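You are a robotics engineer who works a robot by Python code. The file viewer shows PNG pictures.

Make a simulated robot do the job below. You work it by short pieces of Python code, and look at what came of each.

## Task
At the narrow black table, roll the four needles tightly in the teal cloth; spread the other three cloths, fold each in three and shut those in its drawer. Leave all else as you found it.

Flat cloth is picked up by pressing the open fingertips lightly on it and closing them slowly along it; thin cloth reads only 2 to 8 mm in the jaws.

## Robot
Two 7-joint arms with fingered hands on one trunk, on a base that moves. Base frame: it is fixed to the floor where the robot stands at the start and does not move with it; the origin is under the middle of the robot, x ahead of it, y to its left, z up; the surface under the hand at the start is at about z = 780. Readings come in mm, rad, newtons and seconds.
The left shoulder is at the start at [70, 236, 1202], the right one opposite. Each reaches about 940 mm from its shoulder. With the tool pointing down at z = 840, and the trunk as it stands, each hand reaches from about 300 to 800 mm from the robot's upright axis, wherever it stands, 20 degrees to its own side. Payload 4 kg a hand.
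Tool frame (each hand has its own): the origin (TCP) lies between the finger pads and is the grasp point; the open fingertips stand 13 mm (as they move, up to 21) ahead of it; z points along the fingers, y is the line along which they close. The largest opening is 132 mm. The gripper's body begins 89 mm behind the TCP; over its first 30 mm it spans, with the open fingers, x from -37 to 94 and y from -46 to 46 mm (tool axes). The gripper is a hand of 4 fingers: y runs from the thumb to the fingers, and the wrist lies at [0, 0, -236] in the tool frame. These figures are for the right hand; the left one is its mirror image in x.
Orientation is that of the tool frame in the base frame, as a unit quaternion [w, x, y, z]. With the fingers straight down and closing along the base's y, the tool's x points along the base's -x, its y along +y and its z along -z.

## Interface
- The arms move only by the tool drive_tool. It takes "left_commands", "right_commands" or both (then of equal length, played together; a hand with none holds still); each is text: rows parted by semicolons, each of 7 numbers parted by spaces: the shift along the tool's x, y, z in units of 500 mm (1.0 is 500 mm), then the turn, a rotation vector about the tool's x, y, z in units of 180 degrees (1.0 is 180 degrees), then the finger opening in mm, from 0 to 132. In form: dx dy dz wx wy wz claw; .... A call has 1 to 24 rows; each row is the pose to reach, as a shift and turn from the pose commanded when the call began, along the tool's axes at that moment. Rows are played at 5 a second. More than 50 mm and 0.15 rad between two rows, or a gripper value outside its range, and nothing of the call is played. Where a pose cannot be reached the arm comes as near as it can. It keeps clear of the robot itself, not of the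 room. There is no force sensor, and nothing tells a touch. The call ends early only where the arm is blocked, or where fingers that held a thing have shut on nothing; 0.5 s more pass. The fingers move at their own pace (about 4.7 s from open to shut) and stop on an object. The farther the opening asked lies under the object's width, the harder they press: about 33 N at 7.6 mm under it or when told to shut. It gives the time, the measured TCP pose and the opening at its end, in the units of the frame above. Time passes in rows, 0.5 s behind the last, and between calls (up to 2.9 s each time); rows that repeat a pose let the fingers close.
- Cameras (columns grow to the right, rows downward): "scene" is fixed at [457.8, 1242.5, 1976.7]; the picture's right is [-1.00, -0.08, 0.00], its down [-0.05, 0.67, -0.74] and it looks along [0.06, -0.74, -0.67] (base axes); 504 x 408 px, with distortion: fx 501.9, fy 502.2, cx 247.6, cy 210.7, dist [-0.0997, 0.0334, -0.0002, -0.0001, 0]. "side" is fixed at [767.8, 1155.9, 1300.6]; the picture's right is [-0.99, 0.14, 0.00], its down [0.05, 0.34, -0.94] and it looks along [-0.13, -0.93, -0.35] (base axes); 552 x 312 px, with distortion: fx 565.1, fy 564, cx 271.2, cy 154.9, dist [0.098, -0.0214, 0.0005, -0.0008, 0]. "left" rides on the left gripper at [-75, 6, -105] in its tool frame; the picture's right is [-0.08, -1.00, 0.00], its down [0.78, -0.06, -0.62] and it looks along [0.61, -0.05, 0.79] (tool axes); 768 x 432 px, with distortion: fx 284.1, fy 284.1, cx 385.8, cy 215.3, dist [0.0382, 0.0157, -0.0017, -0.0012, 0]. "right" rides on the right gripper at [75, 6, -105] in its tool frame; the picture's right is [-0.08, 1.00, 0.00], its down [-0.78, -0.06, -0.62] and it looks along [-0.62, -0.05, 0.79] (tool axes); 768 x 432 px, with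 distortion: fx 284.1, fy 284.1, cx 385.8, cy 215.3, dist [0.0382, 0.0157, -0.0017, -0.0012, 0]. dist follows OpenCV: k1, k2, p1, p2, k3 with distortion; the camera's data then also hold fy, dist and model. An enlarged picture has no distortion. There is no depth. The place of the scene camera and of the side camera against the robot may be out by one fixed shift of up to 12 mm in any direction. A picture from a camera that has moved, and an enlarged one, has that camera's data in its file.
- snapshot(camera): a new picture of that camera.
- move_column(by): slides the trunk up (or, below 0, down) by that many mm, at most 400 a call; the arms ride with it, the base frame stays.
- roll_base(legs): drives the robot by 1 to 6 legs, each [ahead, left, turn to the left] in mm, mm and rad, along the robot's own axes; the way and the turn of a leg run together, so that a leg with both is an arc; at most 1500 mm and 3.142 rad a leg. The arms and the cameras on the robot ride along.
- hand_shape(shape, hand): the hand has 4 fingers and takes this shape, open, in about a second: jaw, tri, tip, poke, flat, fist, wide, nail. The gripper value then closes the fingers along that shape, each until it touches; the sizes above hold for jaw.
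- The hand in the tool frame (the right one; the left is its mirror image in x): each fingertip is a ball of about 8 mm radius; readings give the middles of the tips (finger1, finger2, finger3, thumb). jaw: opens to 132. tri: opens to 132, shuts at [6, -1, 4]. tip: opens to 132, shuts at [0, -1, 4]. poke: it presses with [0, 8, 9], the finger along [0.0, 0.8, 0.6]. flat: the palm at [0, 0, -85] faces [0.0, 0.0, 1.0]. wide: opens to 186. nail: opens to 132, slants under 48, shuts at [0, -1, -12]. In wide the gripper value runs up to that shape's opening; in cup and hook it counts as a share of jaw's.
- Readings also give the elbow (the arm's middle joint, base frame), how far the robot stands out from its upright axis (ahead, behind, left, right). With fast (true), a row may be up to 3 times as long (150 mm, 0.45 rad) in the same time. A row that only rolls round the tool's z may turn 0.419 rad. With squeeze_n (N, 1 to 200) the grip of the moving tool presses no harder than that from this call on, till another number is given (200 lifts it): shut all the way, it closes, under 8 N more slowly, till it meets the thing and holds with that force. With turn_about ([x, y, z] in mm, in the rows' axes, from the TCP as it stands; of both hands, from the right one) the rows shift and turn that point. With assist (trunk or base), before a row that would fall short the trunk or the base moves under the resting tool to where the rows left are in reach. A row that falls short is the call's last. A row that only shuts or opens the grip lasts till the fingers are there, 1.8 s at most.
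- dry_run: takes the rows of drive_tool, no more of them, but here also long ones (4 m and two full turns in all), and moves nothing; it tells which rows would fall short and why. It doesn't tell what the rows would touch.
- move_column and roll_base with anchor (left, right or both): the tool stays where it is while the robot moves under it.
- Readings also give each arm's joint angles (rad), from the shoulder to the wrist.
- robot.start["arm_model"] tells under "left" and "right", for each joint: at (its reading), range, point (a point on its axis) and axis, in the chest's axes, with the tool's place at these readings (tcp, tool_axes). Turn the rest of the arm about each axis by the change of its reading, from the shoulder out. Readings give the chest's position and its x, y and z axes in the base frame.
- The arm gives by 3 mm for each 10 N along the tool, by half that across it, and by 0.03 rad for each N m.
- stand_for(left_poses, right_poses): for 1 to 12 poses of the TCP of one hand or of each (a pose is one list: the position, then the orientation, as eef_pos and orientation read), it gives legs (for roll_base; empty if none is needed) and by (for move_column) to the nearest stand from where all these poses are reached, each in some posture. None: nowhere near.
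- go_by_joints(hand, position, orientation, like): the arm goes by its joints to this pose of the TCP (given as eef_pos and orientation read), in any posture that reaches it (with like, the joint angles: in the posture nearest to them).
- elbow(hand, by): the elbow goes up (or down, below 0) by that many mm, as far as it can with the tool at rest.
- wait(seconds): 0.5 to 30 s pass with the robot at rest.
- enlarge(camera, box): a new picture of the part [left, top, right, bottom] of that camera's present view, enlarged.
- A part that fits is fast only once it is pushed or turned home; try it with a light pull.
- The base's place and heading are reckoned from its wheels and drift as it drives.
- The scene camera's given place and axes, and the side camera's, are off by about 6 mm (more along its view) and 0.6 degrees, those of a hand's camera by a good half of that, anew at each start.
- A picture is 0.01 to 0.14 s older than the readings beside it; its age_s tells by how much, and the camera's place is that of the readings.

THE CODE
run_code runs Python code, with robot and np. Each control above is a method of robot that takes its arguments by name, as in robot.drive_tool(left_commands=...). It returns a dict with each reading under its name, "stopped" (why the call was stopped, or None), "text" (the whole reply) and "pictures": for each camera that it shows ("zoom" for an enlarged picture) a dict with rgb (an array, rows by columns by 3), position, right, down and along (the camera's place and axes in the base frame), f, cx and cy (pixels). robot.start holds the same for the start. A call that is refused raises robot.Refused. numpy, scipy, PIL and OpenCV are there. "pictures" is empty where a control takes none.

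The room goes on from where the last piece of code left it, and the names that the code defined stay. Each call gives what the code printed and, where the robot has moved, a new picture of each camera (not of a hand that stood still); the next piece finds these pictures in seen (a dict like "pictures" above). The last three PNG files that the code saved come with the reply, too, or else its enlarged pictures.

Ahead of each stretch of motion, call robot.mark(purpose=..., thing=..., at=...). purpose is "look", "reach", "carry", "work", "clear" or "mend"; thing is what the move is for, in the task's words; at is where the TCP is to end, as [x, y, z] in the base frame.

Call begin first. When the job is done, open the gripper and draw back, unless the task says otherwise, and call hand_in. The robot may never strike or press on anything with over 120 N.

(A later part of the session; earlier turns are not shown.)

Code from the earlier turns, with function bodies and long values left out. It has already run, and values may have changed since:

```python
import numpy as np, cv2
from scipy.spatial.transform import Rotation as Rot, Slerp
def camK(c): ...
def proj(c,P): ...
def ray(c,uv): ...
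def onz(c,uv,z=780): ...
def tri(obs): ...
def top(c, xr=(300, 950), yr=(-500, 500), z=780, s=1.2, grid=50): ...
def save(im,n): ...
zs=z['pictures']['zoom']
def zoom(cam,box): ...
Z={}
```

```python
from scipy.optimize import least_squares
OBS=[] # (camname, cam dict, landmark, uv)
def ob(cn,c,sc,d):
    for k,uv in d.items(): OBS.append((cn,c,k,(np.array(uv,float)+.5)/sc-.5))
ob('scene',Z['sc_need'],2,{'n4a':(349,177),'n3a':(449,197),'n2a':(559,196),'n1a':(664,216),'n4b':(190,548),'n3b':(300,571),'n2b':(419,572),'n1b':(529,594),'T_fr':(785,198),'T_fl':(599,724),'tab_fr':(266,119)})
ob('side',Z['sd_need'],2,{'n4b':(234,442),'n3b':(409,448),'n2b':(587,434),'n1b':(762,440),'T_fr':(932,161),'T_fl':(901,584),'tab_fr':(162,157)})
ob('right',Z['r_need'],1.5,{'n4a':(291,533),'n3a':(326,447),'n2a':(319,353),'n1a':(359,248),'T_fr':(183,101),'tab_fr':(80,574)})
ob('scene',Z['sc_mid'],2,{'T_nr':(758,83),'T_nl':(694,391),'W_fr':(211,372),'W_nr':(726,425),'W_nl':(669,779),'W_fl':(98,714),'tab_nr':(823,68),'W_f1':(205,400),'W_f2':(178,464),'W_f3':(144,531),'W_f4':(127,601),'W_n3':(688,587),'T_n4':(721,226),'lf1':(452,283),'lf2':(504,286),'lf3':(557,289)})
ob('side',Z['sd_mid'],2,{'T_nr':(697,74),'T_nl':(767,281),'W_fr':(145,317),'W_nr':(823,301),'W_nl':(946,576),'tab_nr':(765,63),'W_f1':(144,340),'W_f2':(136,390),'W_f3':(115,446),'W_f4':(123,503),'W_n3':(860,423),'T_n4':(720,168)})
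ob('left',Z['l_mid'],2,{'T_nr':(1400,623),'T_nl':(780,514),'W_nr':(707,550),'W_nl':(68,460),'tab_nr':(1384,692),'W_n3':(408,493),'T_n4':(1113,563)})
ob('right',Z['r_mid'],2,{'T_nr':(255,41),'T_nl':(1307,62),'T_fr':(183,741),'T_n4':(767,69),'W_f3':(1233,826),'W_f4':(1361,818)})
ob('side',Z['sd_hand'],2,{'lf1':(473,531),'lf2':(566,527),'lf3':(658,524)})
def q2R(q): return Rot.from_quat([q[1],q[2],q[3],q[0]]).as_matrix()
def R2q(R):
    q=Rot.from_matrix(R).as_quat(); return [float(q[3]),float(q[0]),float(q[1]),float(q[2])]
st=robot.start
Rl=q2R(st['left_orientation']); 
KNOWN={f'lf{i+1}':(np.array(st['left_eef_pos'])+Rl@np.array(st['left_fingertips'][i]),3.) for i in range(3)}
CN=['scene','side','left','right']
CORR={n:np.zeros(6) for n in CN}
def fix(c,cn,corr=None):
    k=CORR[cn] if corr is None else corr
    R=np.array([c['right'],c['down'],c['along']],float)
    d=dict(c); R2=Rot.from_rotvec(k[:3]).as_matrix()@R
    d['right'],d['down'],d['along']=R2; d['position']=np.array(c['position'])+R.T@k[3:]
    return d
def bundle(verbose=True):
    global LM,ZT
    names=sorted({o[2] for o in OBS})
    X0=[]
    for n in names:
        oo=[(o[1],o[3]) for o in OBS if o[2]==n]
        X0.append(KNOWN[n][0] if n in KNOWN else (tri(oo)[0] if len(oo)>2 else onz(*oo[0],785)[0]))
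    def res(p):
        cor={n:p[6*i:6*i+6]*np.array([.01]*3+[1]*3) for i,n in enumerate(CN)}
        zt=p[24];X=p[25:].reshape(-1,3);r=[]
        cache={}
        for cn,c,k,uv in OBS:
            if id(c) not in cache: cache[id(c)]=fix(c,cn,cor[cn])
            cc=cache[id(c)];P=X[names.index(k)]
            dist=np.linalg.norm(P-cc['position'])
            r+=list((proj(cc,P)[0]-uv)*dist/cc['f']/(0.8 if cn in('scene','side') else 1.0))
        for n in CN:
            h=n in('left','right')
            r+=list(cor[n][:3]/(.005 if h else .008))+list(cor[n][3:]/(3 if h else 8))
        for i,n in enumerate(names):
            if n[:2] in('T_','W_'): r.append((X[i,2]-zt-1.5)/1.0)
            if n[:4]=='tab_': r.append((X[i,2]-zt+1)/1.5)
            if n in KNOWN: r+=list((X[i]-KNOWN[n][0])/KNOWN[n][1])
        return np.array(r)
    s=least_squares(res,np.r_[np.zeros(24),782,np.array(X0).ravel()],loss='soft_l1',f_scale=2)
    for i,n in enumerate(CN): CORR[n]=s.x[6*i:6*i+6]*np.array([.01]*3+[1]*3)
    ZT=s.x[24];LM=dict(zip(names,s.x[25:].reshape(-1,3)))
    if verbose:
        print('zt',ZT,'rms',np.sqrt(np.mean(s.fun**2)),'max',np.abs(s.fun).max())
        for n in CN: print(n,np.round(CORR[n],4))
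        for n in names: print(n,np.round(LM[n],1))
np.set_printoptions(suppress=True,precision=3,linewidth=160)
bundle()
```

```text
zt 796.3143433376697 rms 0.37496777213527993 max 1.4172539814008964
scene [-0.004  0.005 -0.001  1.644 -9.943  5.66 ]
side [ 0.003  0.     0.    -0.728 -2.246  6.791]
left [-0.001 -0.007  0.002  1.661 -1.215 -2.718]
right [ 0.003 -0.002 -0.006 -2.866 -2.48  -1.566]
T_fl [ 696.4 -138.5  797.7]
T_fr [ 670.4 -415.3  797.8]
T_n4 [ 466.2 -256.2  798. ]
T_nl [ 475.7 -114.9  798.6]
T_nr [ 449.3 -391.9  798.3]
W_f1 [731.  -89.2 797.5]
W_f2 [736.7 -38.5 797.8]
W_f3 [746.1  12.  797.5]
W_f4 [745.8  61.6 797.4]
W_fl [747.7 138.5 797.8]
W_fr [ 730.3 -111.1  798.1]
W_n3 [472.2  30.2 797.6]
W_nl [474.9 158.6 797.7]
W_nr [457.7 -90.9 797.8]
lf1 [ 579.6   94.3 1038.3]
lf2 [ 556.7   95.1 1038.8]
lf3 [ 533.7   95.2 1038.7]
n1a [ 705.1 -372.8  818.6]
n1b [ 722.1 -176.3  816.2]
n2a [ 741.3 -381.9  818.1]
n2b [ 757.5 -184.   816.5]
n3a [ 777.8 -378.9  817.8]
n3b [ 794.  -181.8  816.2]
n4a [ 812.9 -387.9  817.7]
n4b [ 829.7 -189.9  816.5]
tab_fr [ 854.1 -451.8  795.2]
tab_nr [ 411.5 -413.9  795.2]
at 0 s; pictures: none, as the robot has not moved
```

```python
import time
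AM=robot.start['arm_model']
def fk(h,q,full=False):
    m=AM[h];R=np.eye(3);t=np.zeros(3);pts=[];axs=[]
    for i in range(7):
        p=np.array(m['point'][i]);a=np.array(m['axis'][i]);a=a/np.linalg.norm(a)
        pts.append(R@p+t);axs.append(R@a)
        Ri=Rot.from_rotvec(a*(q[i]-m['at'][i])).as_matrix()
        t=R@(p-Ri@p)+t;R=R@Ri
    P=R@np.array(m['tcp'])+t;RR=R@np.array(m['tool_axes']).T
    return (P,RR,np.array(pts),np.array(axs)) if full else (P,RR)
for h in('left','right'):
    P,RR,pts,axs=fk(h,st[h+'_joint angles'],True)
    print(h,P+st['chest position'],np.linalg.norm(np.diff(pts,axis=0),axis=1))
# table frame
a=LM['tab_fr']-LM['tab_nr'];print(np.degrees(np.arctan2(a[1],a[0])),np.linalg.norm(a))
for i in '1234':
    a=LM['n'+i+'b']-LM['n'+i+'a'];print(np.degrees(np.arctan2(-a[0],a[1])),np.linalg.norm(a),(LM['n'+i+'b']+LM['n'+i+'a'])/2)
zsf=fix(zs,'scene')
print(onz(zsf,[(56,347),(360,388),(414,60),(196,41)],796))
sc=fix(Z['sc_mid'],'scene');sd=fix(Z['sd_mid'],'side')
for zz in (760,740,720,700,680):
    print(zz,onz(sc,np.array([(815,560),(790,722)])/2,zz).round(0).tolist(),onz(sd,np.array([(952,490),(1003,615)])/2,zz).round(0).tolist())
print(robot.start['text'])
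```

```text
left [ 553.518   20.146 1047.938] [ 73.3   104.152 245.2   281.925  78.492  55.   ]
right [ 499.48  -439.855 1052.393] [ 73.3   104.119 245.181 281.914  78.4    55.002]
-4.897107246058964 444.2045642645615
-4.940036537706838 197.28227717526346 [ 713.608 -274.546  817.396]
-4.674330473575583 198.5380424562863 [ 749.419 -282.95   817.302]
-4.713414505045974 197.73678604663147 [ 785.893 -280.333  817.027]
-4.835635557996589 198.7539010757248 [ 821.322 -288.92   817.108]
[[ 922.968  337.975  796.   ]
 [ 475.749  374.201  796.   ]
 [ 410.941 -418.449  796.   ]
 [ 854.356 -449.604  796.   ]]
760 [[408.0, -33.0, 760.0], [418.0, 82.0, 760.0]] [[431.0, 14.0, 760.0], [441.0, 118.0, 760.0]]
740 [[407.0, -53.0, 740.0], [418.0, 63.0, 740.0]] [[418.0, -28.0, 740.0], [429.0, 80.0, 740.0]]
720 [[406.0, -74.0, 720.0], [417.0, 44.0, 720.0]] [[406.0, -70.0, 720.0], [417.0, 42.0, 720.0]]
700 [[406.0, -95.0, 700.0], [416.0, 25.0, 700.0]] [[394.0, -112.0, 700.0], [405.0, 4.0, 700.0]]
680 [[405.0, -116.0, 680.0], [416.0, 7.0, 680.0]] [[381.0, -154.0, 680.0], [393.0, -34.0, 680.0]]
time_s: 0.0
left_eef_pos: [556.8, 19.0, 1043.7]
left_orientation: [-0.005, -0.002, 1.0, 0.001]
left_opening: 131.8
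left_shape: jaw
left_fingertips: [[-22.7, 73.4, 5.1], [-0.3, 73.9, 4.6], [22.8, 73.7, 4.6], [-0.2, -75.9, 3.8]]
left_joint angles: [2.168, 0.11, -2.007, 1.433, -1.304, 0.642, -1.862]
left_elbow: [365.9, 245.0, 1387.0]
right_eef_pos: [503.4, -441.2, 1047.9]
right_orientation: [-0.004, -0.002, 1.0, -0.003]
right_opening: 132.0
right_shape: jaw
right_fingertips: [[23.7, 73.9, 5.0], [-0.3, 74.3, 4.8], [-22.8, 74.1, 5.3], [0.0, -75.2, 4.4]]
right_joint angles: [-0.454, 2.381, 0.309, 1.723, -1.159, 0.651, 0.604]
right_elbow: [210.0, -468.2, 1421.1]
trunk travel left (down, up): [-681.0, 259.0]
robot x, y, heading: [-1.3, 2.2, 0.001]
stands out: [660.0, 290.0, 320.0, 550.0]
chest position: [4.1, -1.9, 1201.5]
chest axes: [[1.0, 0.0, -0.0036], [0.0, 1.0, 0.0015], [0.0036, -0.0015, 1.0]]
at 0 s; pictures: none, as the robot has not moved
```

```python
import shutil,os,importlib.util
print([ (n,shutil.which(n)) for n in('gcc','cc','clang','g++','tcc')],[ (n,bool(importlib.util.find_spec(n))) for n in('numba','matplotlib')],os.cpu_count())
TH=np.radians(-4.85); O=np.array([445.,-20.,796.])
RT=Rot.from_rotvec([0,0,TH]).as_matrix()
def T2B(p): return O+np.array(p,float)@RT.T
def B2T(p): return (np.array(p,float)-O)@RT
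def ori(yaw=0,tilt=0,side=0):
    # table frame; yaw(deg): direction of tool y (thumb->fingers), 0=+u, 90=+v ; tilt>0: fingers point to +u ; side>0: fingers point to +v
    y=np.array([np.cos(np.radians(yaw)),np.sin(np.radians(yaw)),0]);zz=np.array([0,0,-1.])
    R=np.c_[np.cross(y,zz),y,zz]
    return Rot.from_rotvec([np.radians(side),0,0]).as_matrix()@Rot.from_rotvec([0,-np.radians(tilt),0]).as_matrix()@R
def ik(h,P,R,q0,w=0.02):
    rg=np.array(AM[h]['range']);q0=np.clip(q0,rg[:,0]+.031,rg[:,1]-.031)
    def r(q):
        p,rr=fk(h,q); return np.r_[(p-P)/10,Rot.from_matrix(rr@R.T).as_rotvec()*20,w*(q-q0)]
    s=least_squares(r,q0,bounds=(rg[:,0]+.03,rg[:,1]-.03),max_nfev=60)
    return s.x,np.linalg.norm(s.fun[:3])*10,np.degrees(np.linalg.norm(s.fun[3:6])/20)
for h,v in(('right',-70),('left',70)):
  for yaw in(0,180):
    q=np.array(st[h+'_joint angles'])
    # chest 445 in front of table edge
    for a in np.linspace(90,yaw,6): q,e1,e2=ik(h,np.array([445+120,v,820-1201.]),ori(a,0),q)
    qq=q.copy()
    for seq in((0,20,45,60),(-20,-45,-60)):
        q=qq.copy()
        for t in seq:
            q,e1,e2=ik(h,np.array([445+120,v,820-1201.]),ori(yaw,t),q);print(h,yaw,t,q.round(2),round(e1,1),round(e2,1))
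```

```text
[('gcc', None), ('cc', None), ('clang', None), ('g++', None), ('tcc', None)] [('numba', False), ('matplotlib', False)] 2
right 0 0 [-1.12  2.54  0.77  1.95 -0.61  0.09  2.86] 76.6 20.0
right 0 20 [-1.12  2.54  0.74  2.06 -0.54 -0.22  2.82] 67.8 16.1
right 0 45 [-1.12  2.54  0.61  2.19 -0.31 -0.63  2.66] 71.9 16.6
right 0 60 [-1.12  2.54  0.52  2.24 -0.11 -0.81  2.49] 83.3 19.4
right 0 -20 [-1.12  2.54  0.77  1.85 -0.63  0.36  2.89] 91.9 27.2
right 0 -45 [-1.12  2.54  0.73  1.76 -0.61  0.66  2.97] 115.9 38.8
right 0 -60 [-1.12  2.54  0.7   1.71 -0.6   0.82  2.97] 134.6 45.8
right 180 0 [-1.12  2.54  0.77  1.95 -0.61  0.09 -0.29] 76.6 20.0
right 180 20 [-1.12  2.54  0.74  2.06 -0.54 -0.22 -0.32] 67.8 16.1
right 180 45 [-1.12  2.54  0.61  2.19 -0.31 -0.63 -0.48] 71.9 16.6
right 180 60 [-1.12  2.54  0.52  2.24 -0.11 -0.81 -0.65] 83.3 19.4
right 180 -20 [-1.12  2.54  0.77  1.85 -0.63  0.36 -0.25] 92.0 27.2
right 180 -45 [-1.12  2.54  0.73  1.76 -0.6   0.66 -0.16] 115.7 38.8
right 180 -60 [-1.12  2.54  0.68  1.71 -0.54  0.83 -0.05] 131.5 46.2
left 0 0 [ 2.02 -0.02 -2.54  1.62 -0.62  0.35 -2.97] 16.1 8.8
left 0 20 [ 2.05 -0.   -2.54  1.82 -0.63 -0.09 -2.97] 3.5 2.1
left 0 45 [ 1.94 -0.06 -2.54  1.98 -0.81 -0.73 -2.75] 0.0 0.0
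left 0 60 [ 1.75 -0.16 -2.54  1.94 -1.24 -1.05 -2.35] 0.0 0.0
left 0 -20 [ 1.95  0.01 -2.54  1.41 -0.6   0.71 -2.97] 30.5 16.3
left 0 -45 [ 1.74  0.07 -2.54  1.07 -0.47  1.22 -2.97] 43.4 25.1
left 0 -60 [ 1.33 -0.01 -2.54  0.33  0.7   1.98 -2.09] 37.0 15.7
left 180 0 [ 1.63  0.25 -1.91  1.39 -1.27  0.12 -0.42] 0.0 0.0
left 180 20 [ 1.64  0.35 -1.94  1.74 -1.16 -0.33 -0.2 ] 0.0 0.0
left 180 45 [ 1.66  0.26 -2.16  1.96 -1.09 -0.9   0.1 ] 0.0 0.0
left 180 60 [ 1.59  0.09 -2.29  1.92 -1.35 -1.21  0.54] 0.0 0.0
left 180 -20 [ 1.65 -0.09 -2.29  0.8  -1.33  0.82 -0.74] 0.0 0.0
left 180 -45 [ 1.64 -0.13 -2.54  0.75 -1.23  1.24 -0.74] 28.2 14.8
left 180 -60 [ 1.64 -0.06 -2.54  0.82 -1.09  1.35 -0.59] 46.7 25.0
at 0 s; pictures: none, as the robot has not moved
```

```python
def rv2m(a,t):
    K=np.array([[0,-a[2],a[1]],[a[2],0,-a[0]],[-a[1],a[0],0]]);return np.eye(3)+np.sin(t)*K+(1-np.cos(t))*K@K
_AM={h:(np.array(AM[h]['point']),np.array(AM[h]['axis'])/np.linalg.norm(AM[h]['axis'],axis=1,keepdims=True),np.array(AM[h]['at']),np.array(AM[h]['tcp']),np.array(AM[h]['tool_axes']).T,np.array(AM[h]['range'])) for h in AM}
def fk(h,q,full=False):
    pp,aa,at,tcp,ta,rg=_AM[h];R=np.eye(3);t=np.zeros(3);pts=np.zeros((7,3));axs=np.zeros((7,3))
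    for i in range(7):
        p=pp[i];pts[i]=R@p+t;axs[i]=R@aa[i]
        Ri=rv2m(aa[i],q[i]-at[i]);t=R@(p-Ri@p)+t;R=R@Ri
    P=R@tcp+t;RR=R@ta
    return (P,RR,pts,axs) if full else (P,RR)
def ik(h,P,R,q0,it=80,cen=0.15):
    rg=_AM[h][5];q=np.clip(np.array(q0,float),rg[:,0]+.02,rg[:,1]-.02);mid=rg.mean(1);half=(rg[:,1]-rg[:,0])/2
    for k in range(it):
        p,rr,pts,axs=fk(h,q,True)
        e=np.r_[(P-p)/300,cv2.Rodrigues(R@rr.T)[0].ravel()]
        J=np.r_[np.cross(axs,p-pts).T/300,axs.T]
        Ji=J.T@np.linalg.inv(J@J.T+1e-3*np.eye(6))
        g=-((q-mid)/half)**5*(cen if k<it-10 else 0)
        dq=Ji@e+(np.eye(7)-Ji@J)@g
        m=np.abs(dq).max()
        if m>.3:dq*=.3/m
        q=np.clip(q+dq,rg[:,0]+.02,rg[:,1]-.02)
        if m<1e-3 and np.abs(e).max()<1e-3:break
    return q,np.linalg.norm(e[:3])*300,np.degrees(np.linalg.norm(e[3:]))
rng=np.random.default_rng(0)
def margin(h,q):
    rg=_AM[h][5];return np.minimum(q-rg[:,0],rg[:,1]-q).min()
def best(h,P,R,n=8):
    rg=_AM[h][5];out=[]
    for i in range(n):
        q,e1,e2=ik(h,P,R,rng.uniform(rg[:,0]*.8,rg[:,1]*.8))
        if e1<2 and e2<1: out.append((margin(h,q),q))
    out.sort(key=lambda a:-a[0]);return out
for dx in(400,480,560):
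  for cz in(1100,1200,1300,1400):
    s=''
    for t in(-60,-45,-30,0,45,60):
        o=best('left',np.array([dx,70,820.-cz]),ori(180,t))
        s+=f' {t}:'+(f'{o[0][0]:.2f}' if o else '----')
    print(dx,cz,s)
```

```text
400 1100  -60:0.05 -45:---- -30:0.30 0:0.32 45:---- 60:----
400 1200  -60:---- -45:---- -30:0.29 0:0.31 45:0.13 60:0.21
400 1300  -60:---- -45:0.12 -30:0.25 0:0.30 45:0.40 60:0.15
400 1400  -60:---- -45:0.08 -30:0.23 0:0.32 45:0.25 60:0.25
480 1100  -60:---- -45:---- -30:0.24 0:0.24 45:0.16 60:0.14
480 1200  -60:---- -45:---- -30:0.22 0:0.30 45:0.29 60:0.33
480 1300  -60:---- -45:---- -30:0.22 0:0.28 45:0.55 60:0.37
480 1400  -60:---- -45:---- -30:0.22 0:0.32 45:0.76 60:0.36
560 1100  -60:---- -45:---- -30:---- 0:0.26 45:0.32 60:0.32
560 1200  -60:---- -45:---- -30:---- 0:0.28 45:0.48 60:0.50
560 1300  -60:---- -45:---- -30:0.18 0:0.28 45:0.71 60:0.39
560 1400  -60:---- -45:---- -30:---- 0:0.36 45:0.87 60:0.56
at 0 s; pictures: none, as the robot has not moved
```

```python
Z['l_or']=zoom('left',[60,0,270,150])
Z['sd_or2']=zoom('side',[290,200,382,262])
Z['sc_hand']=zoom('scene',[205,90,290,200])
for k in ['l_or','sd_or2','sc_hand']:
    im=Z[k]['rgb']; save(cv2.resize(im,None,fx=1.7,fy=1.7,interpolation=cv2.INTER_CUBIC),k+'.png'); print(k,im.shape,Z[k]['f'])
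rn=fix(Z['r_need'],'right')
print(B2T(onz(rn,np.array([(453,152),(870,152),(183,101),(720,121)])/1.5,[801,801,798,798][0])))
print(B2T(onz(rn,np.array([(183,101),(720,121)])/1.5,798)))
print(B2T(onz(rn,np.array([(476,196),(524,196)])/1.5,816)))
scn=fix(Z['sc_need'],'scene')
print(B2T(onz(scn,np.array([(606,545),(608,522),(696,273),(694,290)])/2,816)),B2T(onz(scn,np.array([(602,599)])/2,796)))
for k in LM: print(k,B2T(LM[k]).round(1))
```

```text
l_or (435, 768, 3) 841.8
sd_or2 (315, 552, 3) 2872.9
sc_hand (408, 504, 3) 1850.8
[[ 271.582 -304.913    5.   ]
 [ 270.825 -198.168    5.   ]
 [ 256.303 -375.103    5.   ]
 [ 261.447 -239.053    5.   ]]
[[ 258.339 -374.755    2.   ]
 [ 263.527 -237.542    2.   ]]
[[ 274.284 -301.701   20.   ]
 [ 274.198 -289.697   20.   ]]
[[ 271.229 -159.76    20.   ]
 [ 273.067 -171.013   20.   ]
 [ 272.667 -303.319   20.   ]
 [ 271.406 -294.061   20.   ]] [[ 272.963 -157.511    0.   ]]
T_fl [260.6 -96.8   1.7]
T_fr [ 258.  -374.9    1.8]
T_n4 [  41.1 -233.6    2. ]
T_nl [ 38.6 -92.    2.6]
T_nr [  35.7 -370.2    2.3]
W_f1 [290.8 -44.8   1.5]
W_f2 [292.3   6.3   1.8]
W_f3 [297.3  57.3   1.5]
W_f4 [292.8 106.8   1.4]
W_fl [288.2 183.5   1.8]
W_fr [292.  -66.7   2.1]
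W_n3 [22.8 52.3  1.6]
W_nl [ 14.6 180.4   1.7]
W_nr [ 18.6 -69.6   1.8]
lf1 [124.5 125.2 242.3]
lf2 [101.6 124.1 242.8]
lf3 [ 78.6 122.2 242.7]
n1a [ 289.  -329.6   22.6]
n1b [ 289.3 -132.3   20.2]
n2a [ 325.9 -335.5   22.1]
n2b [ 325.3 -137.    20.5]
n3a [ 361.9 -329.4   21.8]
n3b [ 361.4 -131.7   20.2]
n4a [ 397.7 -335.5   21.7]
n4b [ 397.7 -136.8   20.5]
tab_fr [ 444.1 -395.7   -0.8]
tab_nr [  -0.1 -395.3   -0.8]
at 0 s; pictures: l_or.png, sd_or2.png, sc_hand.png
```

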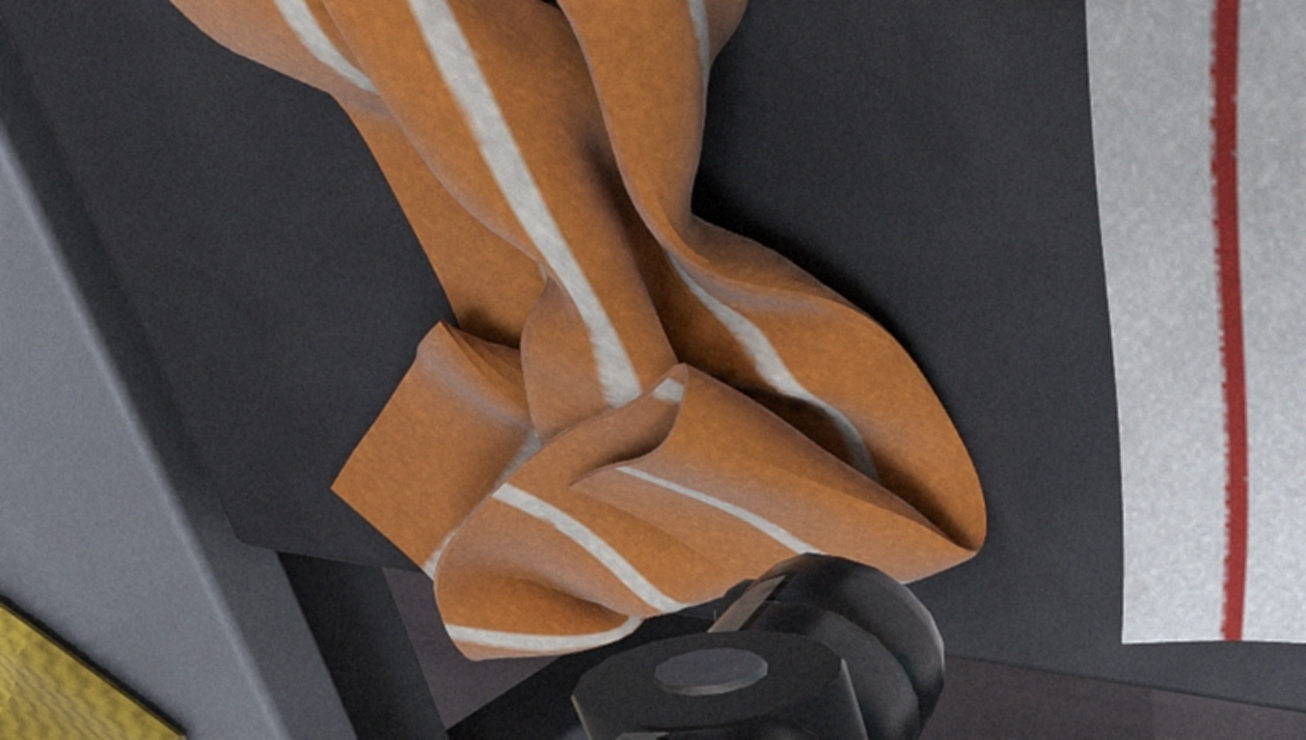

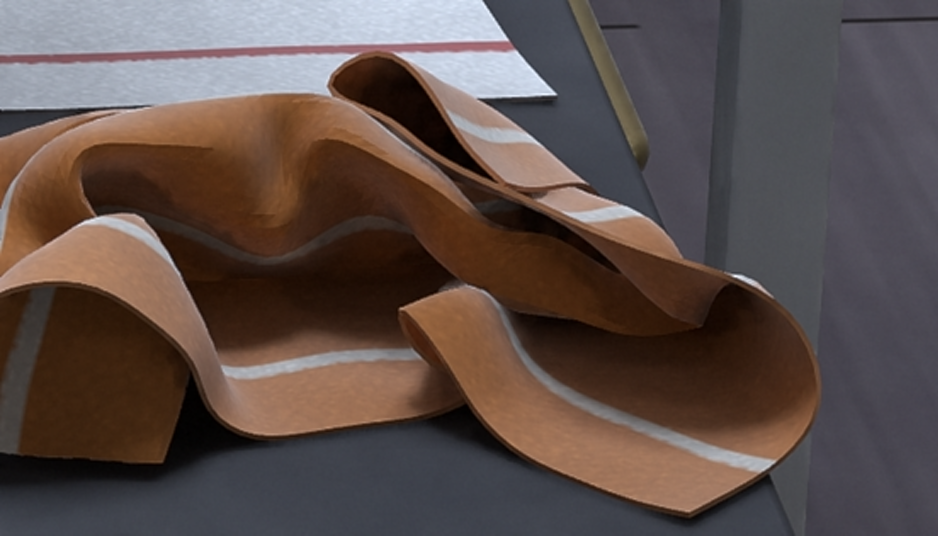

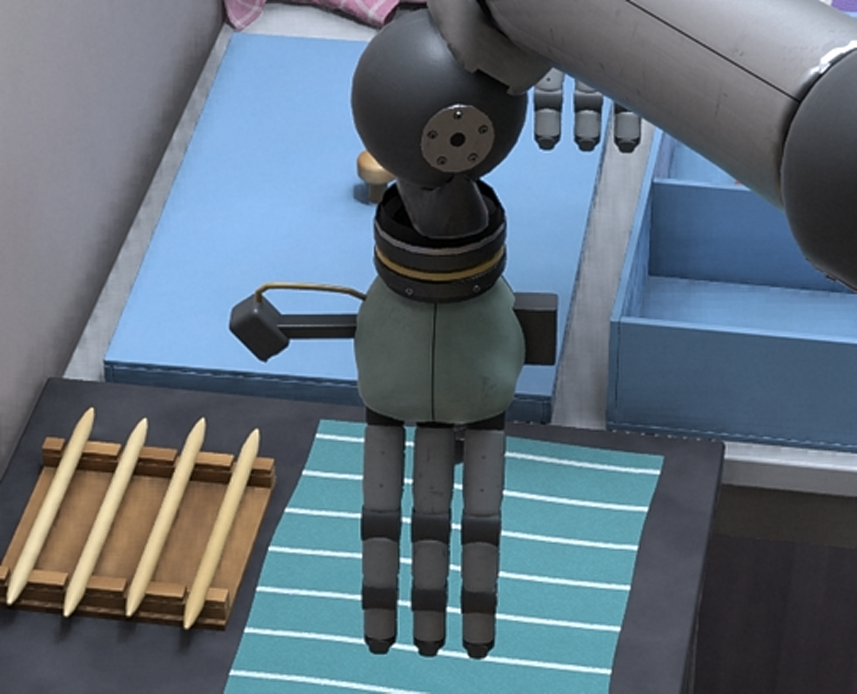

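```python
src=r'''
import numpy as np, cv2
from scipy.linalg import solve
class Sim:
    def __init__(s,needles,L=15,t=2.5,mcc=.7,mcn=.5,mnn=.4,mf=1.1,mt=.6,N=56,Len=221.):
        s.N=N;s.l0=Len/(N-1);s.t=t;s.w=6.9e-4*s.l0;s.B=6.9e-4*L**3;s.mu=dict(cc=mcc,cn=mcn,nn=mnn,f=mf,t=mt)
        s.x=np.c_[np.arange(N)*s.l0,np.full(N,t/2)]
        s.n=np.array([[a,b+t+6,0] for a,b in needles],float);s.M=len(s.n)
        s.h={};s.lam={};s.frames=[];s.F={}
    def caps(s,h):
        x,z,ph,op=h;ph=np.radians(ph);tz=np.array([np.sin(ph),-np.cos(ph)]);ty=np.array([np.cos(ph),np.sin(ph)]);out=[]
        a=np.radians(27-op*.13)
        for sg in(-1,1):
            p=np.array([x,z])+sg*(op/2+8)*ty+5*tz
            out.append((p,p+45*(-np.cos(a)*tz+sg*np.sin(a)*ty)))
        return out
    def step(s,hn):
        N,M=s.N,s.M;D=2*N+3*M;x=s.x;n=s.n;t=s.t;mg=2.5
        Jn=[];Jt=[];G=[];U=[];MU=[];K=[];ID=[];FG=[]
        def add(k,g,mu,kk,ids,u=None,fg=None):
            a=np.zeros((k,D));b=np.zeros((k,D));Jn.append(a);Jt.append(b);G.append(g);MU.append(np.full(k,mu));K.append(np.full(k,kk));ID.extend(ids);U.append(np.zeros(k) if u is None else u);FG.extend([fg]*k);return a,b,np.arange(k)
        def put(a,b,r,col,nr,w=1.):
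            a[r,col]+=w*nr[:,0];a[r,col+1]+=w*nr[:,1];b[r,col]+=-w*nr[:,1];b[r,col+1]+=w*nr[:,0]
        i=np.where(x[:,1]<t/2+mg)[0];a,b,r=add(len(i),x[i,1]-t/2,s.mu['t'],5.,[('g',q) for q in i]);put(a,b,r,2*i,np.tile([0,1.],(len(i),1)))
        e=x[1:]-x[:-1];d=x[:,None]-x[None,:-1];tt=np.clip((d*e).sum(2)/(e*e).sum(1),0,1);dv=d-tt[...,None]*e;ds=np.hypot(dv[...,0],dv[...,1])
        ii=np.arange(N)[:,None]-np.arange(N-1)[None]-.5;ds[np.abs(ii)<2]=99
        lm=(ds<t+mg);lm[:,1:]&=ds[:,1:]<ds[:,:-1];lm[:,:-1]&=ds[:,:-1]<=ds[:,1:]
        i,j=np.where(lm)
        if len(i):
            nr=dv[i,j]/ds[i,j,None];a,b,r=add(len(i),ds[i,j]-t,s.mu['cc'],5.,[('c',q,w//4) for q,w in zip(i,j)])
            put(a,b,r,2*i,nr);put(a,b,r,2*j,nr,-(1-tt[i,j]));put(a,b,r,2*j+2,nr,-tt[i,j])
        dv=x[:,None]-n[None,:,:2];ds=np.hypot(dv[...,0],dv[...,1]);i,j=np.where(ds<6+t/2+mg)
        if len(i):
            nr=dv[i,j]/ds[i,j,None];a,b,r=add(len(i),ds[i,j]-6-t/2,s.mu['cn'],10.,[('n',q,w) for q,w in zip(i,j)]);put(a,b,r,2*i,nr);put(a,b,r,2*N+3*j,nr,-1);b[r,2*N+3*j+2]-=1
        dv=n[:,None,:2]-n[None,:,:2];ds=np.hypot(dv[...,0],dv[...,1]);i,j=np.where(np.triu(ds<12+mg,1))
        if len(i):
            nr=dv[i,j]/ds[i,j,None];a,b,r=add(len(i),ds[i,j]-12,s.mu['nn'],20.,[('m',q,w) for q,w in zip(i,j)]);put(a,b,r,2*N+3*i,nr);put(a,b,r,2*N+3*j,nr,-1);b[r,2*N+3*j+2]-=1;b[r,2*N+3*i+2]-=1
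        i=np.where(n[:,1]<6+mg)[0]
        if len(i):
            a,b,r=add(len(i),n[i,1]-6,s.mu['t'],20.,[('h',q) for q in i]);put(a,b,r,2*N+3*i,np.tile([0,1.],(len(i),1)));b[r,2*N+3*i+2]-=1
        for k,h in hn.items():
            h0=s.h.get(k,h);dph=np.radians(h[2]-h0[2])
            for fi,((p,q),(p2,q2)) in enumerate(zip(s.caps(h0),s.caps(h))):
                for P,rad,isn in((x,t/2,0),(n[:,:2],6,1)):
                    e1=q-p;tt=np.clip((P-p)@e1/(e1@e1),0,1);dv=P-p-tt[:,None]*e1;ds=np.hypot(*dv.T);i=np.where(ds<8+rad+mg)[0]
                    if not len(i):continue
                    nr=dv[i]/ds[i,None];mv=(p2-p)+tt[i,None]*((q2-q)-(p2-p));tg=np.c_[-nr[:,1],nr[:,0]]
                    a,b,r=add(len(i),ds[i]-8-rad-(mv*nr).sum(1),s.mu['f'],2.5,[('f',k,fi,isn,w) for w in i],-(mv*tg).sum(1)-8*dph,(k,fi))
                    put(a,b,r,(2*N+3*i) if isn else 2*i,nr)
                    if isn:b[r,2*N+3*i+2]-=1
        Jn=np.vstack(Jn);Jt=np.vstack(Jt);G=np.concatenate(G);U=np.concatenate(U);MU=np.concatenate(MU);K=np.concatenate(K)
        ln=np.hypot(*e.T);u=e/ln[:,None];r=np.arange(N-1);Js=np.zeros((N-1,D));Ja=np.zeros((N-1,D))
        for c in(0,1):
            Js[r,2*r+c]=-u[:,c];Js[r,2*r+2+c]=u[:,c];v=(-u[:,1],u[:,0])[c]/ln;Ja[r,2*r+c]=-v;Ja[r,2*r+2+c]=v
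        an=np.arctan2(u[:,1],u[:,0]);th=(np.diff(an)+np.pi)%(2*np.pi)-np.pi;Jb=Ja[1:]-Ja[:-1];kb=s.B/s.l0;ks=20.
        damp=np.r_[np.full(2*N,s.w/1.2),np.tile([.137/1.2,.137/1.2,.05],M)]
        H0=ks*Js.T@Js+kb*Jb.T@Jb+np.diag(damp)+(Ja.T*(np.abs(getattr(s,'T',np.zeros(N-1)))*ln+.002))@Ja
        f0=-ks*Js.T@(ln-s.l0)-kb*Jb.T@th;f0[1:2*N:2]-=s.w;f0[2*N+1::3]-=.137
        dq=getattr(s,'dq',np.zeros(D))*.7;lam=np.array([s.lam.get(k,0.) for k in ID]);ep=.01
        act=(G+Jn@dq<0)|(lam>0)
        for it in range(14):
            ut=U+Jt@dq;wt=MU*lam/np.maximum(np.abs(ut)*(1 if it else .2),ep);ka=K*act
            m=(ka>0)|(wt>0);A=Jn[m];Bq=Jt[m]
            H=H0+(A.T*ka[m])@A+(Bq.T*wt[m])@Bq
            dq=np.linalg.solve(H,f0-A.T@(ka*G)[m]-Bq.T@(wt*U)[m])
            g=G+Jn@dq;l2=np.maximum(-g,0)*ka;lam=.5*lam+.5*l2;act=g<0
        mx=np.abs(dq).max()
        if mx>2.2:dq*=2.2/mx
        s.dq=dq;s.T=.5*getattr(s,'T',0)+.5*ks*(ln+Js@dq-s.l0)
        s.lam={k:l for k,l in zip(ID,lam) if l>1e-7};F={}
        for k,l in zip(FG,lam):
            if k:F[k]=F.get(k,0)+l
        s.F=F;s.x=x+dq[:2*N].reshape(N,2);s.n=n+dq[2*N:].reshape(M,3);s.h={k:np.array(v,float) for k,v in hn.items()}
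    def go(s,tg,fmax=4,st=.5,nmin=1):
        h0={k:v.copy() for k,v in s.h.items()}
        for k in tg:
            if k not in h0:h0[k]=np.array(tg[k],float)
        n=int(max([nmin]+[np.abs((np.array(v)-h0[k])*[1,1,.5,.5]).max()/st for k,v in tg.items()]))
        s.want=getattr(s,'want',{})
        for i in range(1,n+1):
            hn={}
            for k in h0:
                h=h0[k]+(np.array(tg[k])-h0[k])*i/n if k in tg else h0[k].copy()
                w=tg[k][3] if k in tg else s.want.get(k,h[3]);s.want[k]=w
                cur=s.h[k][3] if k in s.h else h[3];f=min(s.F.get((k,0),0),s.F.get((k,1),0))
                if w>cur:h[3]=max(cur,min(h[3],cur+1)) if k in tg else min(w,cur+.5)
                else:h[3]=max(h[3] if (k in tg and h0[k][3]>w+1e-6 and f<.2*fmax and not getattr(s,'hold',0)) else w,cur-np.clip((fmax-f)*.15*(4/fmax)**.5,-.3,1.))
                hn[k]=h
            s.step(hn)
    def rest(s,n=30):s.go({},nmin=n)
    def drop(s,k):s.h.pop(k)
    def c(s):return s.n[:,:2].mean(0)
    def wind(s):
        d=s.x-s.c();a=np.unwrap(np.arctan2(d[:,1],d[:,0]));return np.degrees(a[-1]-a[0])
    def snap(s,txt='',W=220,H=150,sc=1.6):
        im=np.full((H,W,3),255,np.uint8);cx=s.c()[0]
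        f=lambda p:(int(((p[0]-cx)*sc+W/2)*16),int((H-8-p[1]*sc)*16))
        cv2.line(im,(0,H-8),(W,H-8),(0,0,0),1);cv2.line(im,(0,0),(0,H),(180,180,180),1)
        for i,(k,h) in enumerate(s.h.items()):
            for p,q in s.caps(h):cv2.line(im,f(p),f(q),(170,170,170) if k=='A' else (220,190,220),int(16*sc),cv2.LINE_AA,4)
        for p in s.n:cv2.circle(im,f(p),int(6*sc*16),(210,170,90),-1,cv2.LINE_AA,4)
        cv2.polylines(im,[np.array([f(p) for p in s.x],np.int32)],False,(0,130,130),2,cv2.LINE_AA,4);cv2.circle(im,f(s.x[0]),40,(255,0,0),-1,cv2.LINE_AA,4)
        cv2.putText(im,f'{txt} w{s.wind():.0f} x{cx:.0f}',(3,12),0,.4,(0,0,200),1);s.frames.append(im)
def sheet(rows,n=7):
    out=[]
    for fr in rows:
        fr=list(fr)
        while len(fr)%n:fr.append(fr[0]*0+255)
        for i in range(0,len(fr),n):out.append(np.hstack(fr[i:i+n]))
    return np.vstack(out)
'''
open('sim2d.py','w').write(src)
import sys; sys.path.insert(0,'.')
import importlib, sim2d; importlib.reload(sim2d)
from sim2d import Sim,sheet
import copy
def flap(L=15,x0=65,heap=False,end=(100,32,-40),**kw):
    nd=[(x0+12.1*i,0) for i in range(4)] if not heap else [(x0+12.05*i,0) for i in range(3)]+[(x0+18.05,10.45)]
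    s=Sim(nd,L=L,**kw);s.rest(10)
    s.go({'A':(6+8+12,17,0,24)});s.go({'A':(26,13+s.t-.5,0,24)});s.snap('press')
    s.go({'A':(26+10,13+s.t-.5,0,4)},fmax=40);s.hold=1;s.go({'A':(36,13+s.t-.5,0,2)},nmin=10);s.snap('pinch')
    s.go({'A':(45,40,-10,2)});s.snap();s.go({'A':(70,48,-25,2)});s.snap();s.go({'A':(*end,2)});s.snap();s.hold=0
    s.go({'A':(*end,20)});s.snap();s.go({'A':(end[0]+40,end[1]+40,end[2],20)});s.drop('A');s.rest(60);s.snap('free')
    return s
t0=time.time()
SS=[flap(L=L) for L in(10,15,20)]
print(time.time()-t0)
save(sheet([s.frames for s in SS]),'sim.png')
```

```text
3.5838871002197266
at 0 s; pictures: sim.png
```

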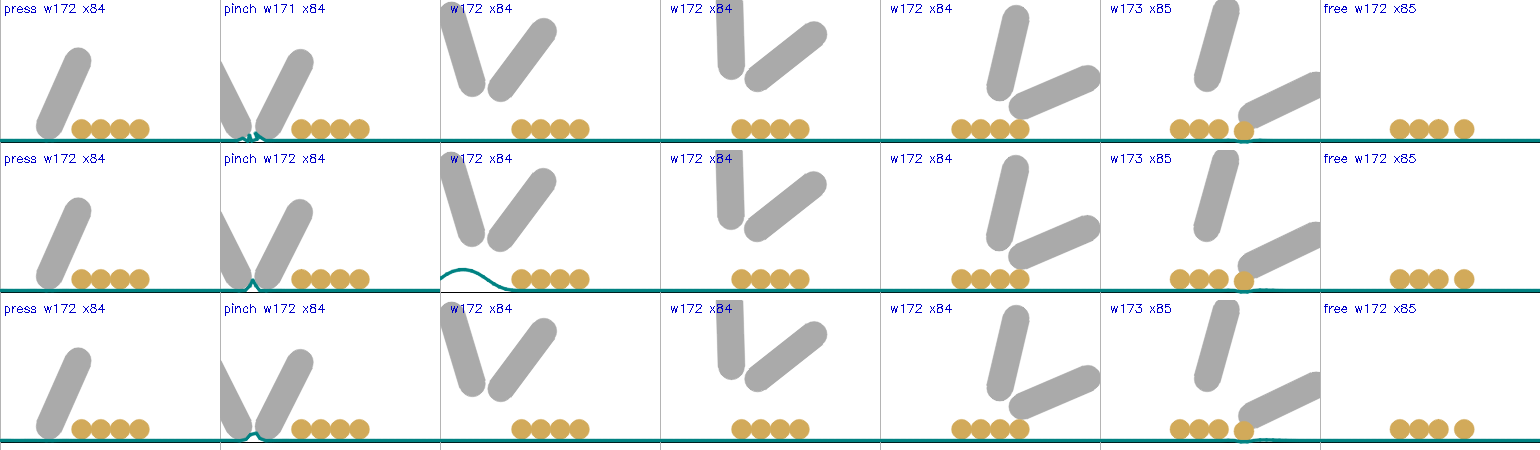

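```python
def flap(L=15,x0=76,heap=False,end=(100,40,-40),op=38,**kw):
    nd=[(x0+12.1*i,0) for i in range(4)] if not heap else [(x0+12.05*i,0) for i in range(3)]+[(x0+18.05,10.45)]
    s=Sim(nd,L=L,**kw);s.rest(10);xm=5+8+op/2
    s.go({'A':(xm,17,0,op)});s.go({'A':(xm,13+s.t-.3,0,op)})
    for o in np.arange(op,1.9,-.5): s.step({'A':(xm+(op-o)/2,13+s.t-.3,0,o)})
    xm+=op/2-1;s.snap('pinch')
    def mv(b):
        a=s.h['A'].copy();b=np.array(b,float);n=int(np.abs(b-a).max()/.5)+1
        for i in range(1,n+1):s.step({'A':a+(b-a)*i/n})
    mv((xm+10,40,-10,2));s.snap();mv((xm+35,48,-25,2));s.snap();mv((*end,2));s.snap()
    mv((*end,16));s.snap();mv((end[0]+40,end[1]+30,end[2],20));s.snap();s.drop('A');s.rest(80);s.snap('free')
    return s
t0=time.time()
SS=[flap(L=L,end=(115,40,-40)) for L in(10,15,20)]
print(time.time()-t0)
save(sheet([s.frames for s in SS]),'sim.png')
```

```text
4.407367944717407
at 0 s; pictures: sim.png
```

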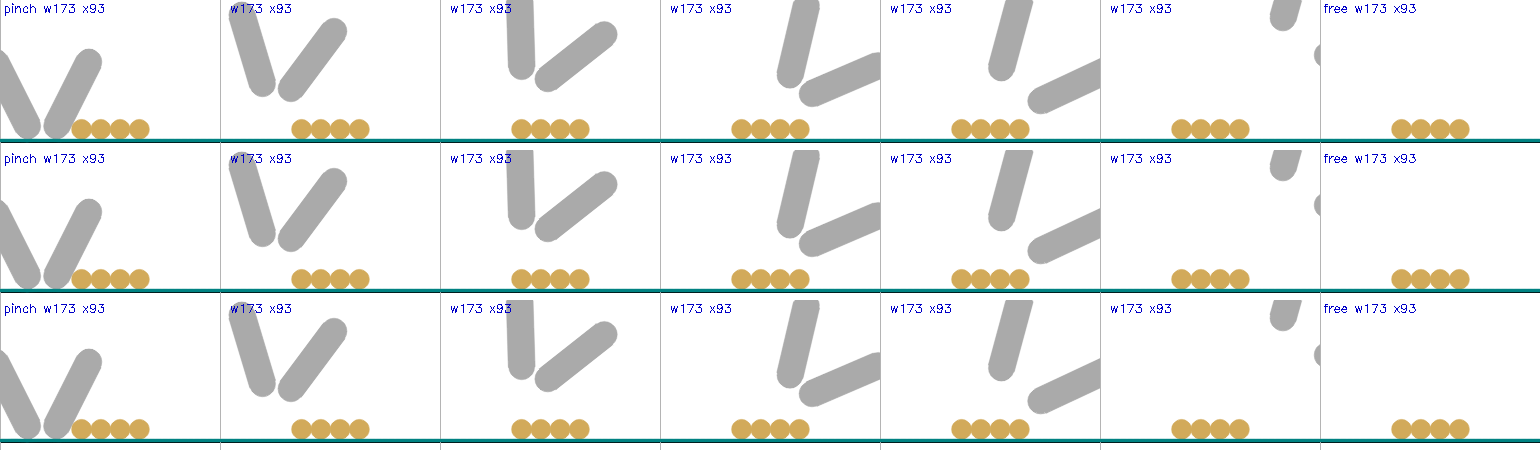

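```python
def mv(s,b,k='A'):
    a=s.h[k].copy();b=np.array(b,float);n=int((np.abs(b-a)*[1,1,.6,1]).max()/.5)+1
    for i in range(1,n+1):s.step({**s.h,k:a+(b-a)*i/n})
def flap(L=15,x0=76,heap=False,end=(100,40,-40),op=38,**kw):
    nd=[(x0+12.1*i,0) for i in range(4)] if not heap else [(x0+12.05*i,0) for i in range(3)]+[(x0+18.05,10.45)]
    s=Sim(nd,L=L,**kw);s.rest(10);xm=5+8+op/2
    s.go({'A':(xm,17,0,op)});s.go({'A':(xm,13+s.t-.5,0,op)})
    for o in np.arange(op,1.9,-.5):
        if o>op-2: s.x[:,1]+=1.2*np.exp(-((s.x[:,0]-xm)/12)**2)
        s.step({'A':(xm+(op-o)/2,13+s.t-.5,0,o)})
    xm+=op/2-1;s.snap('pinch')
    mv(s,(xm+10,40,-10,2));s.snap();mv(s,(xm+35,48,-25,2));s.snap();mv(s,(*end,2));s.snap()
    mv(s,(*end,16));s.snap();mv(s,(end[0]+40,end[1]+30,end[2],20));s.snap();s.drop('A');s.rest(80);s.snap('free')
    return s
t0=time.time()
SS=[flap(L=L,end=(115,40,-40)) for L in(10,15,20)]
print(time.time()-t0)
save(sheet([s.frames for s in SS]),'sim.png')
```

```text
4.427775621414185
at 0 s; pictures: sim.png
```

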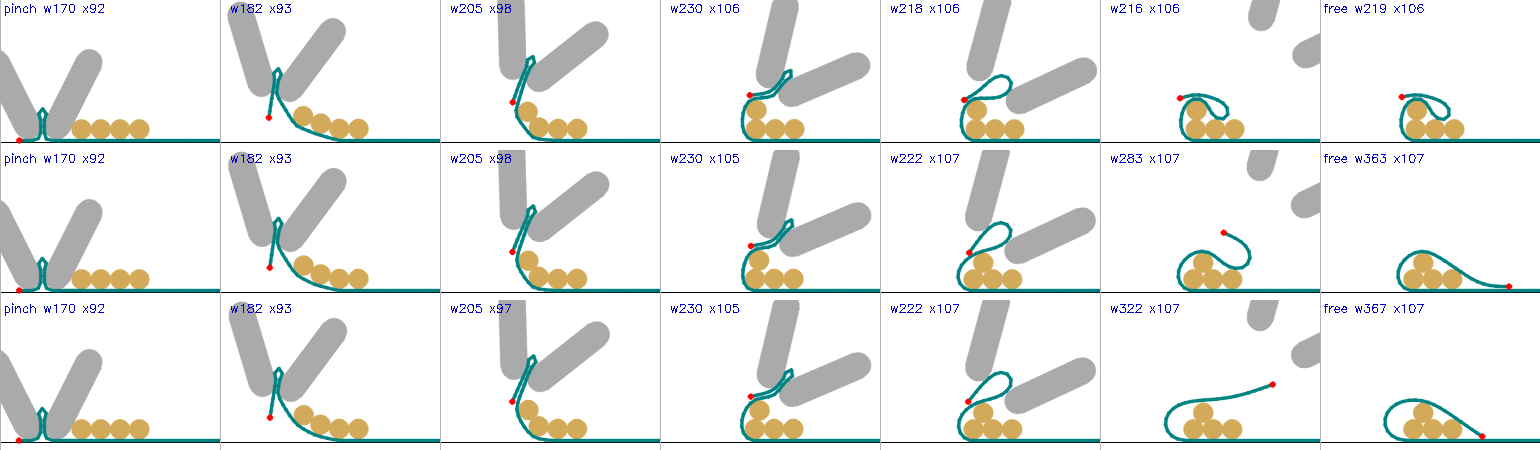

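```python
def gstep(s,k,pose,F,minop=14):
    cur=s.h[k][3];f=min(s.F.get((k,0),0),s.F.get((k,1),0));f2=max(s.F.get((k,0),0),s.F.get((k,1),0))
    f=.5*(f+f2)
    s.step({**s.h,k:np.r_[pose,max(minop,cur-np.clip((F-f)*.25,-.3,.8))]})
def zlow(ph,op,cl):  # TCP height so that the lowest ball bottom is cl above table
    ph=np.radians(ph);return cl+8+abs(np.sin(ph))*(op/2+8)+5*np.cos(ph)
def stroke(s,p0=25,p1=-50,F=2,op=62,cl=4,r=17,snaps=True,minop=14,k='A',zc=None):
    c=s.c();x=(s.n[:,0].min()+s.n[:,0].max())/2-5*np.sin(np.radians(p0))
    z=zlow(p0,op,cl);s.h[k]=np.array([x,z+30,p0,op]);mv(s,(x,z,p0,op),k)
    for i in range(90): gstep(s,k,(x,zlow(p0,s.h[k][3],cl),p0),F,minop)
    if snaps:s.snap('grip%.0f'%s.h[k][3])
    n=int(abs(p1-p0)/.9);z0=s.h[k][1]
    for i in range(1,n+1):
        ph=p0+(p1-p0)*i/n
        gstep(s,k,(x+r*np.radians(p0-ph),max(zlow(ph,s.h[k][3],cl),zc or z0),ph),F,minop)
    if snaps:s.snap('turn%.0f'%s.h[k][3])
    h=s.h[k].copy();d=16;ph=np.radians(p1)
    mv(s,(h[0]-np.cos(ph)*d/2*0,h[1]+abs(np.sin(ph))*d/2,p1,h[3]+d),k);h=s.h[k].copy()
    mv(s,(h[0]-30*np.sin(ph),h[1]+30*np.cos(ph),p1,h[3]),k);s.drop(k);s.rest(40);s.snap('free')
t0=time.time();rows=[]
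for s0 in SS[1:]:
    s=copy.deepcopy(s0);s.frames=[]
    for i in range(5): stroke(s)
    rows.append(s.frames)
print(time.time()-t0)
save(sheet(rows,6),'sim.png')
```

```text
12.27756929397583
at 0 s; pictures: sim.png
```

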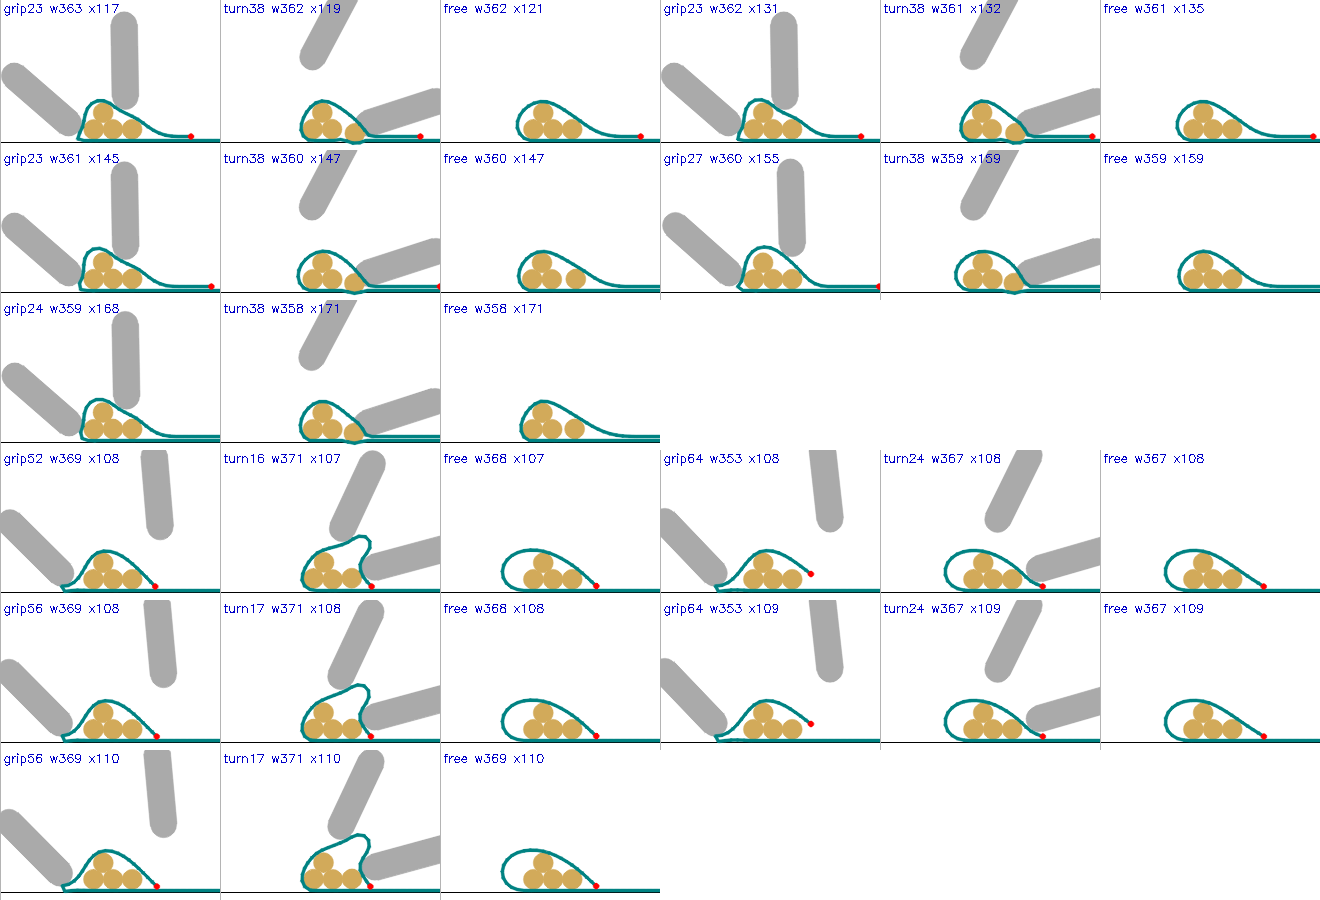

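```python
def state(L=15,flapl=8,**kw):
    # heap 3+1 with the flap laid over it; flapl = cloth length beyond the front needle's side
    s=Sim([(0,0)],L=L,**kw);t=s.t;r=6+t/2+.2
    cs=np.array([[0,0],[12.05,0],[24.1,0],[6.02,10.45]])+[0,t+6]
    pts=[(24.1+400,t/2),(0,t/2)]
    pts+=[cs[0]+r*np.array([np.cos(a),np.sin(a)]) for a in np.radians(np.linspace(-90,-210,12))]
    pts+=[cs[3]+r*np.array([np.cos(a),np.sin(a)]) for a in np.radians(np.linspace(150,60,10))]
    d=np.array([np.cos(np.radians(-30)),np.sin(np.radians(-30))]);e=cs[2]+r*np.array([.5,.866]);pts+=[e,e+d*min(flapl+8,20)]
    if flapl+8>20: pts+=[pts[-1]+[flapl-12,0]]
    pts=np.array(pts)[::-1];sl=np.r_[0,np.cumsum(np.linalg.norm(np.diff(pts,axis=0),axis=1))];q=np.arange(s.N)*s.l0
    s.x=np.c_[np.interp(q,sl,pts[:,0]),np.interp(q,sl,pts[:,1])];s.n=np.c_[cs,np.zeros(4)];s.M=4;s.rest(40);return s
def stroke2(s,p0=0,p1=-60,F=2,op=76,cl=3.5,cl2=3.5,adv=0,snaps=True,minop=27,k='A',rel=10,dx=0,out=(25,25),keep=False):
    x=(s.n[:,0].min()+s.n[:,0].max())/2-5*np.sin(np.radians(p0))+dx
    z=zlow(p0,op,cl);s.h[k]=np.array([x,z+30,p0,op]);mv(s,(x,z,p0,op),k)
    for i in range(int((op-minop)/.6)+20): gstep(s,k,(x,zlow(p0,s.h[k][3],cl),p0),F,minop)
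    if snaps:s.snap('grip%.0f'%s.h[k][3])
    n=int(abs(p1-p0)/.9);fb=s.caps(s.h[k])[1][0][0]
    for i in range(1,n+1):
        ph=p0+(p1-p0)*i/n;a=np.radians(ph);o=s.h[k][3]
        gstep(s,k,(fb+adv*i/n-(o/2+8)*np.cos(a)-5*np.sin(a),zlow(ph,o,cl+(cl2-cl)*i/n),ph),F,minop)
    if snaps:s.snap('turn%.0f'%s.h[k][3])
    if keep:return
    h=s.h[k].copy();ph=np.radians(p1)
    mv(s,(h[0]+8,h[1]+abs(np.sin(ph))*rel/2,p1,h[3]+rel),k);h=s.h[k].copy()
    mv(s,(h[0]+out[0],h[1]+out[1]*.2,p1,h[3]),k);mv(s,(h[0]+out[0]*1.5,h[1]+out[1],p1,h[3]),k);s.drop(k);s.rest(40);s.snap('free')
t0=time.time();rows=[]
for L in(11,15,19):
    s=state(L,6);s.snap()
    for i in range(4): stroke2(s,adv=10)
    rows.append(s.frames)
print(time.time()-t0)
save(sheet(rows,7),'sim.png')
```

```text
14.698995590209961
at 0 s; pictures: sim.png
```

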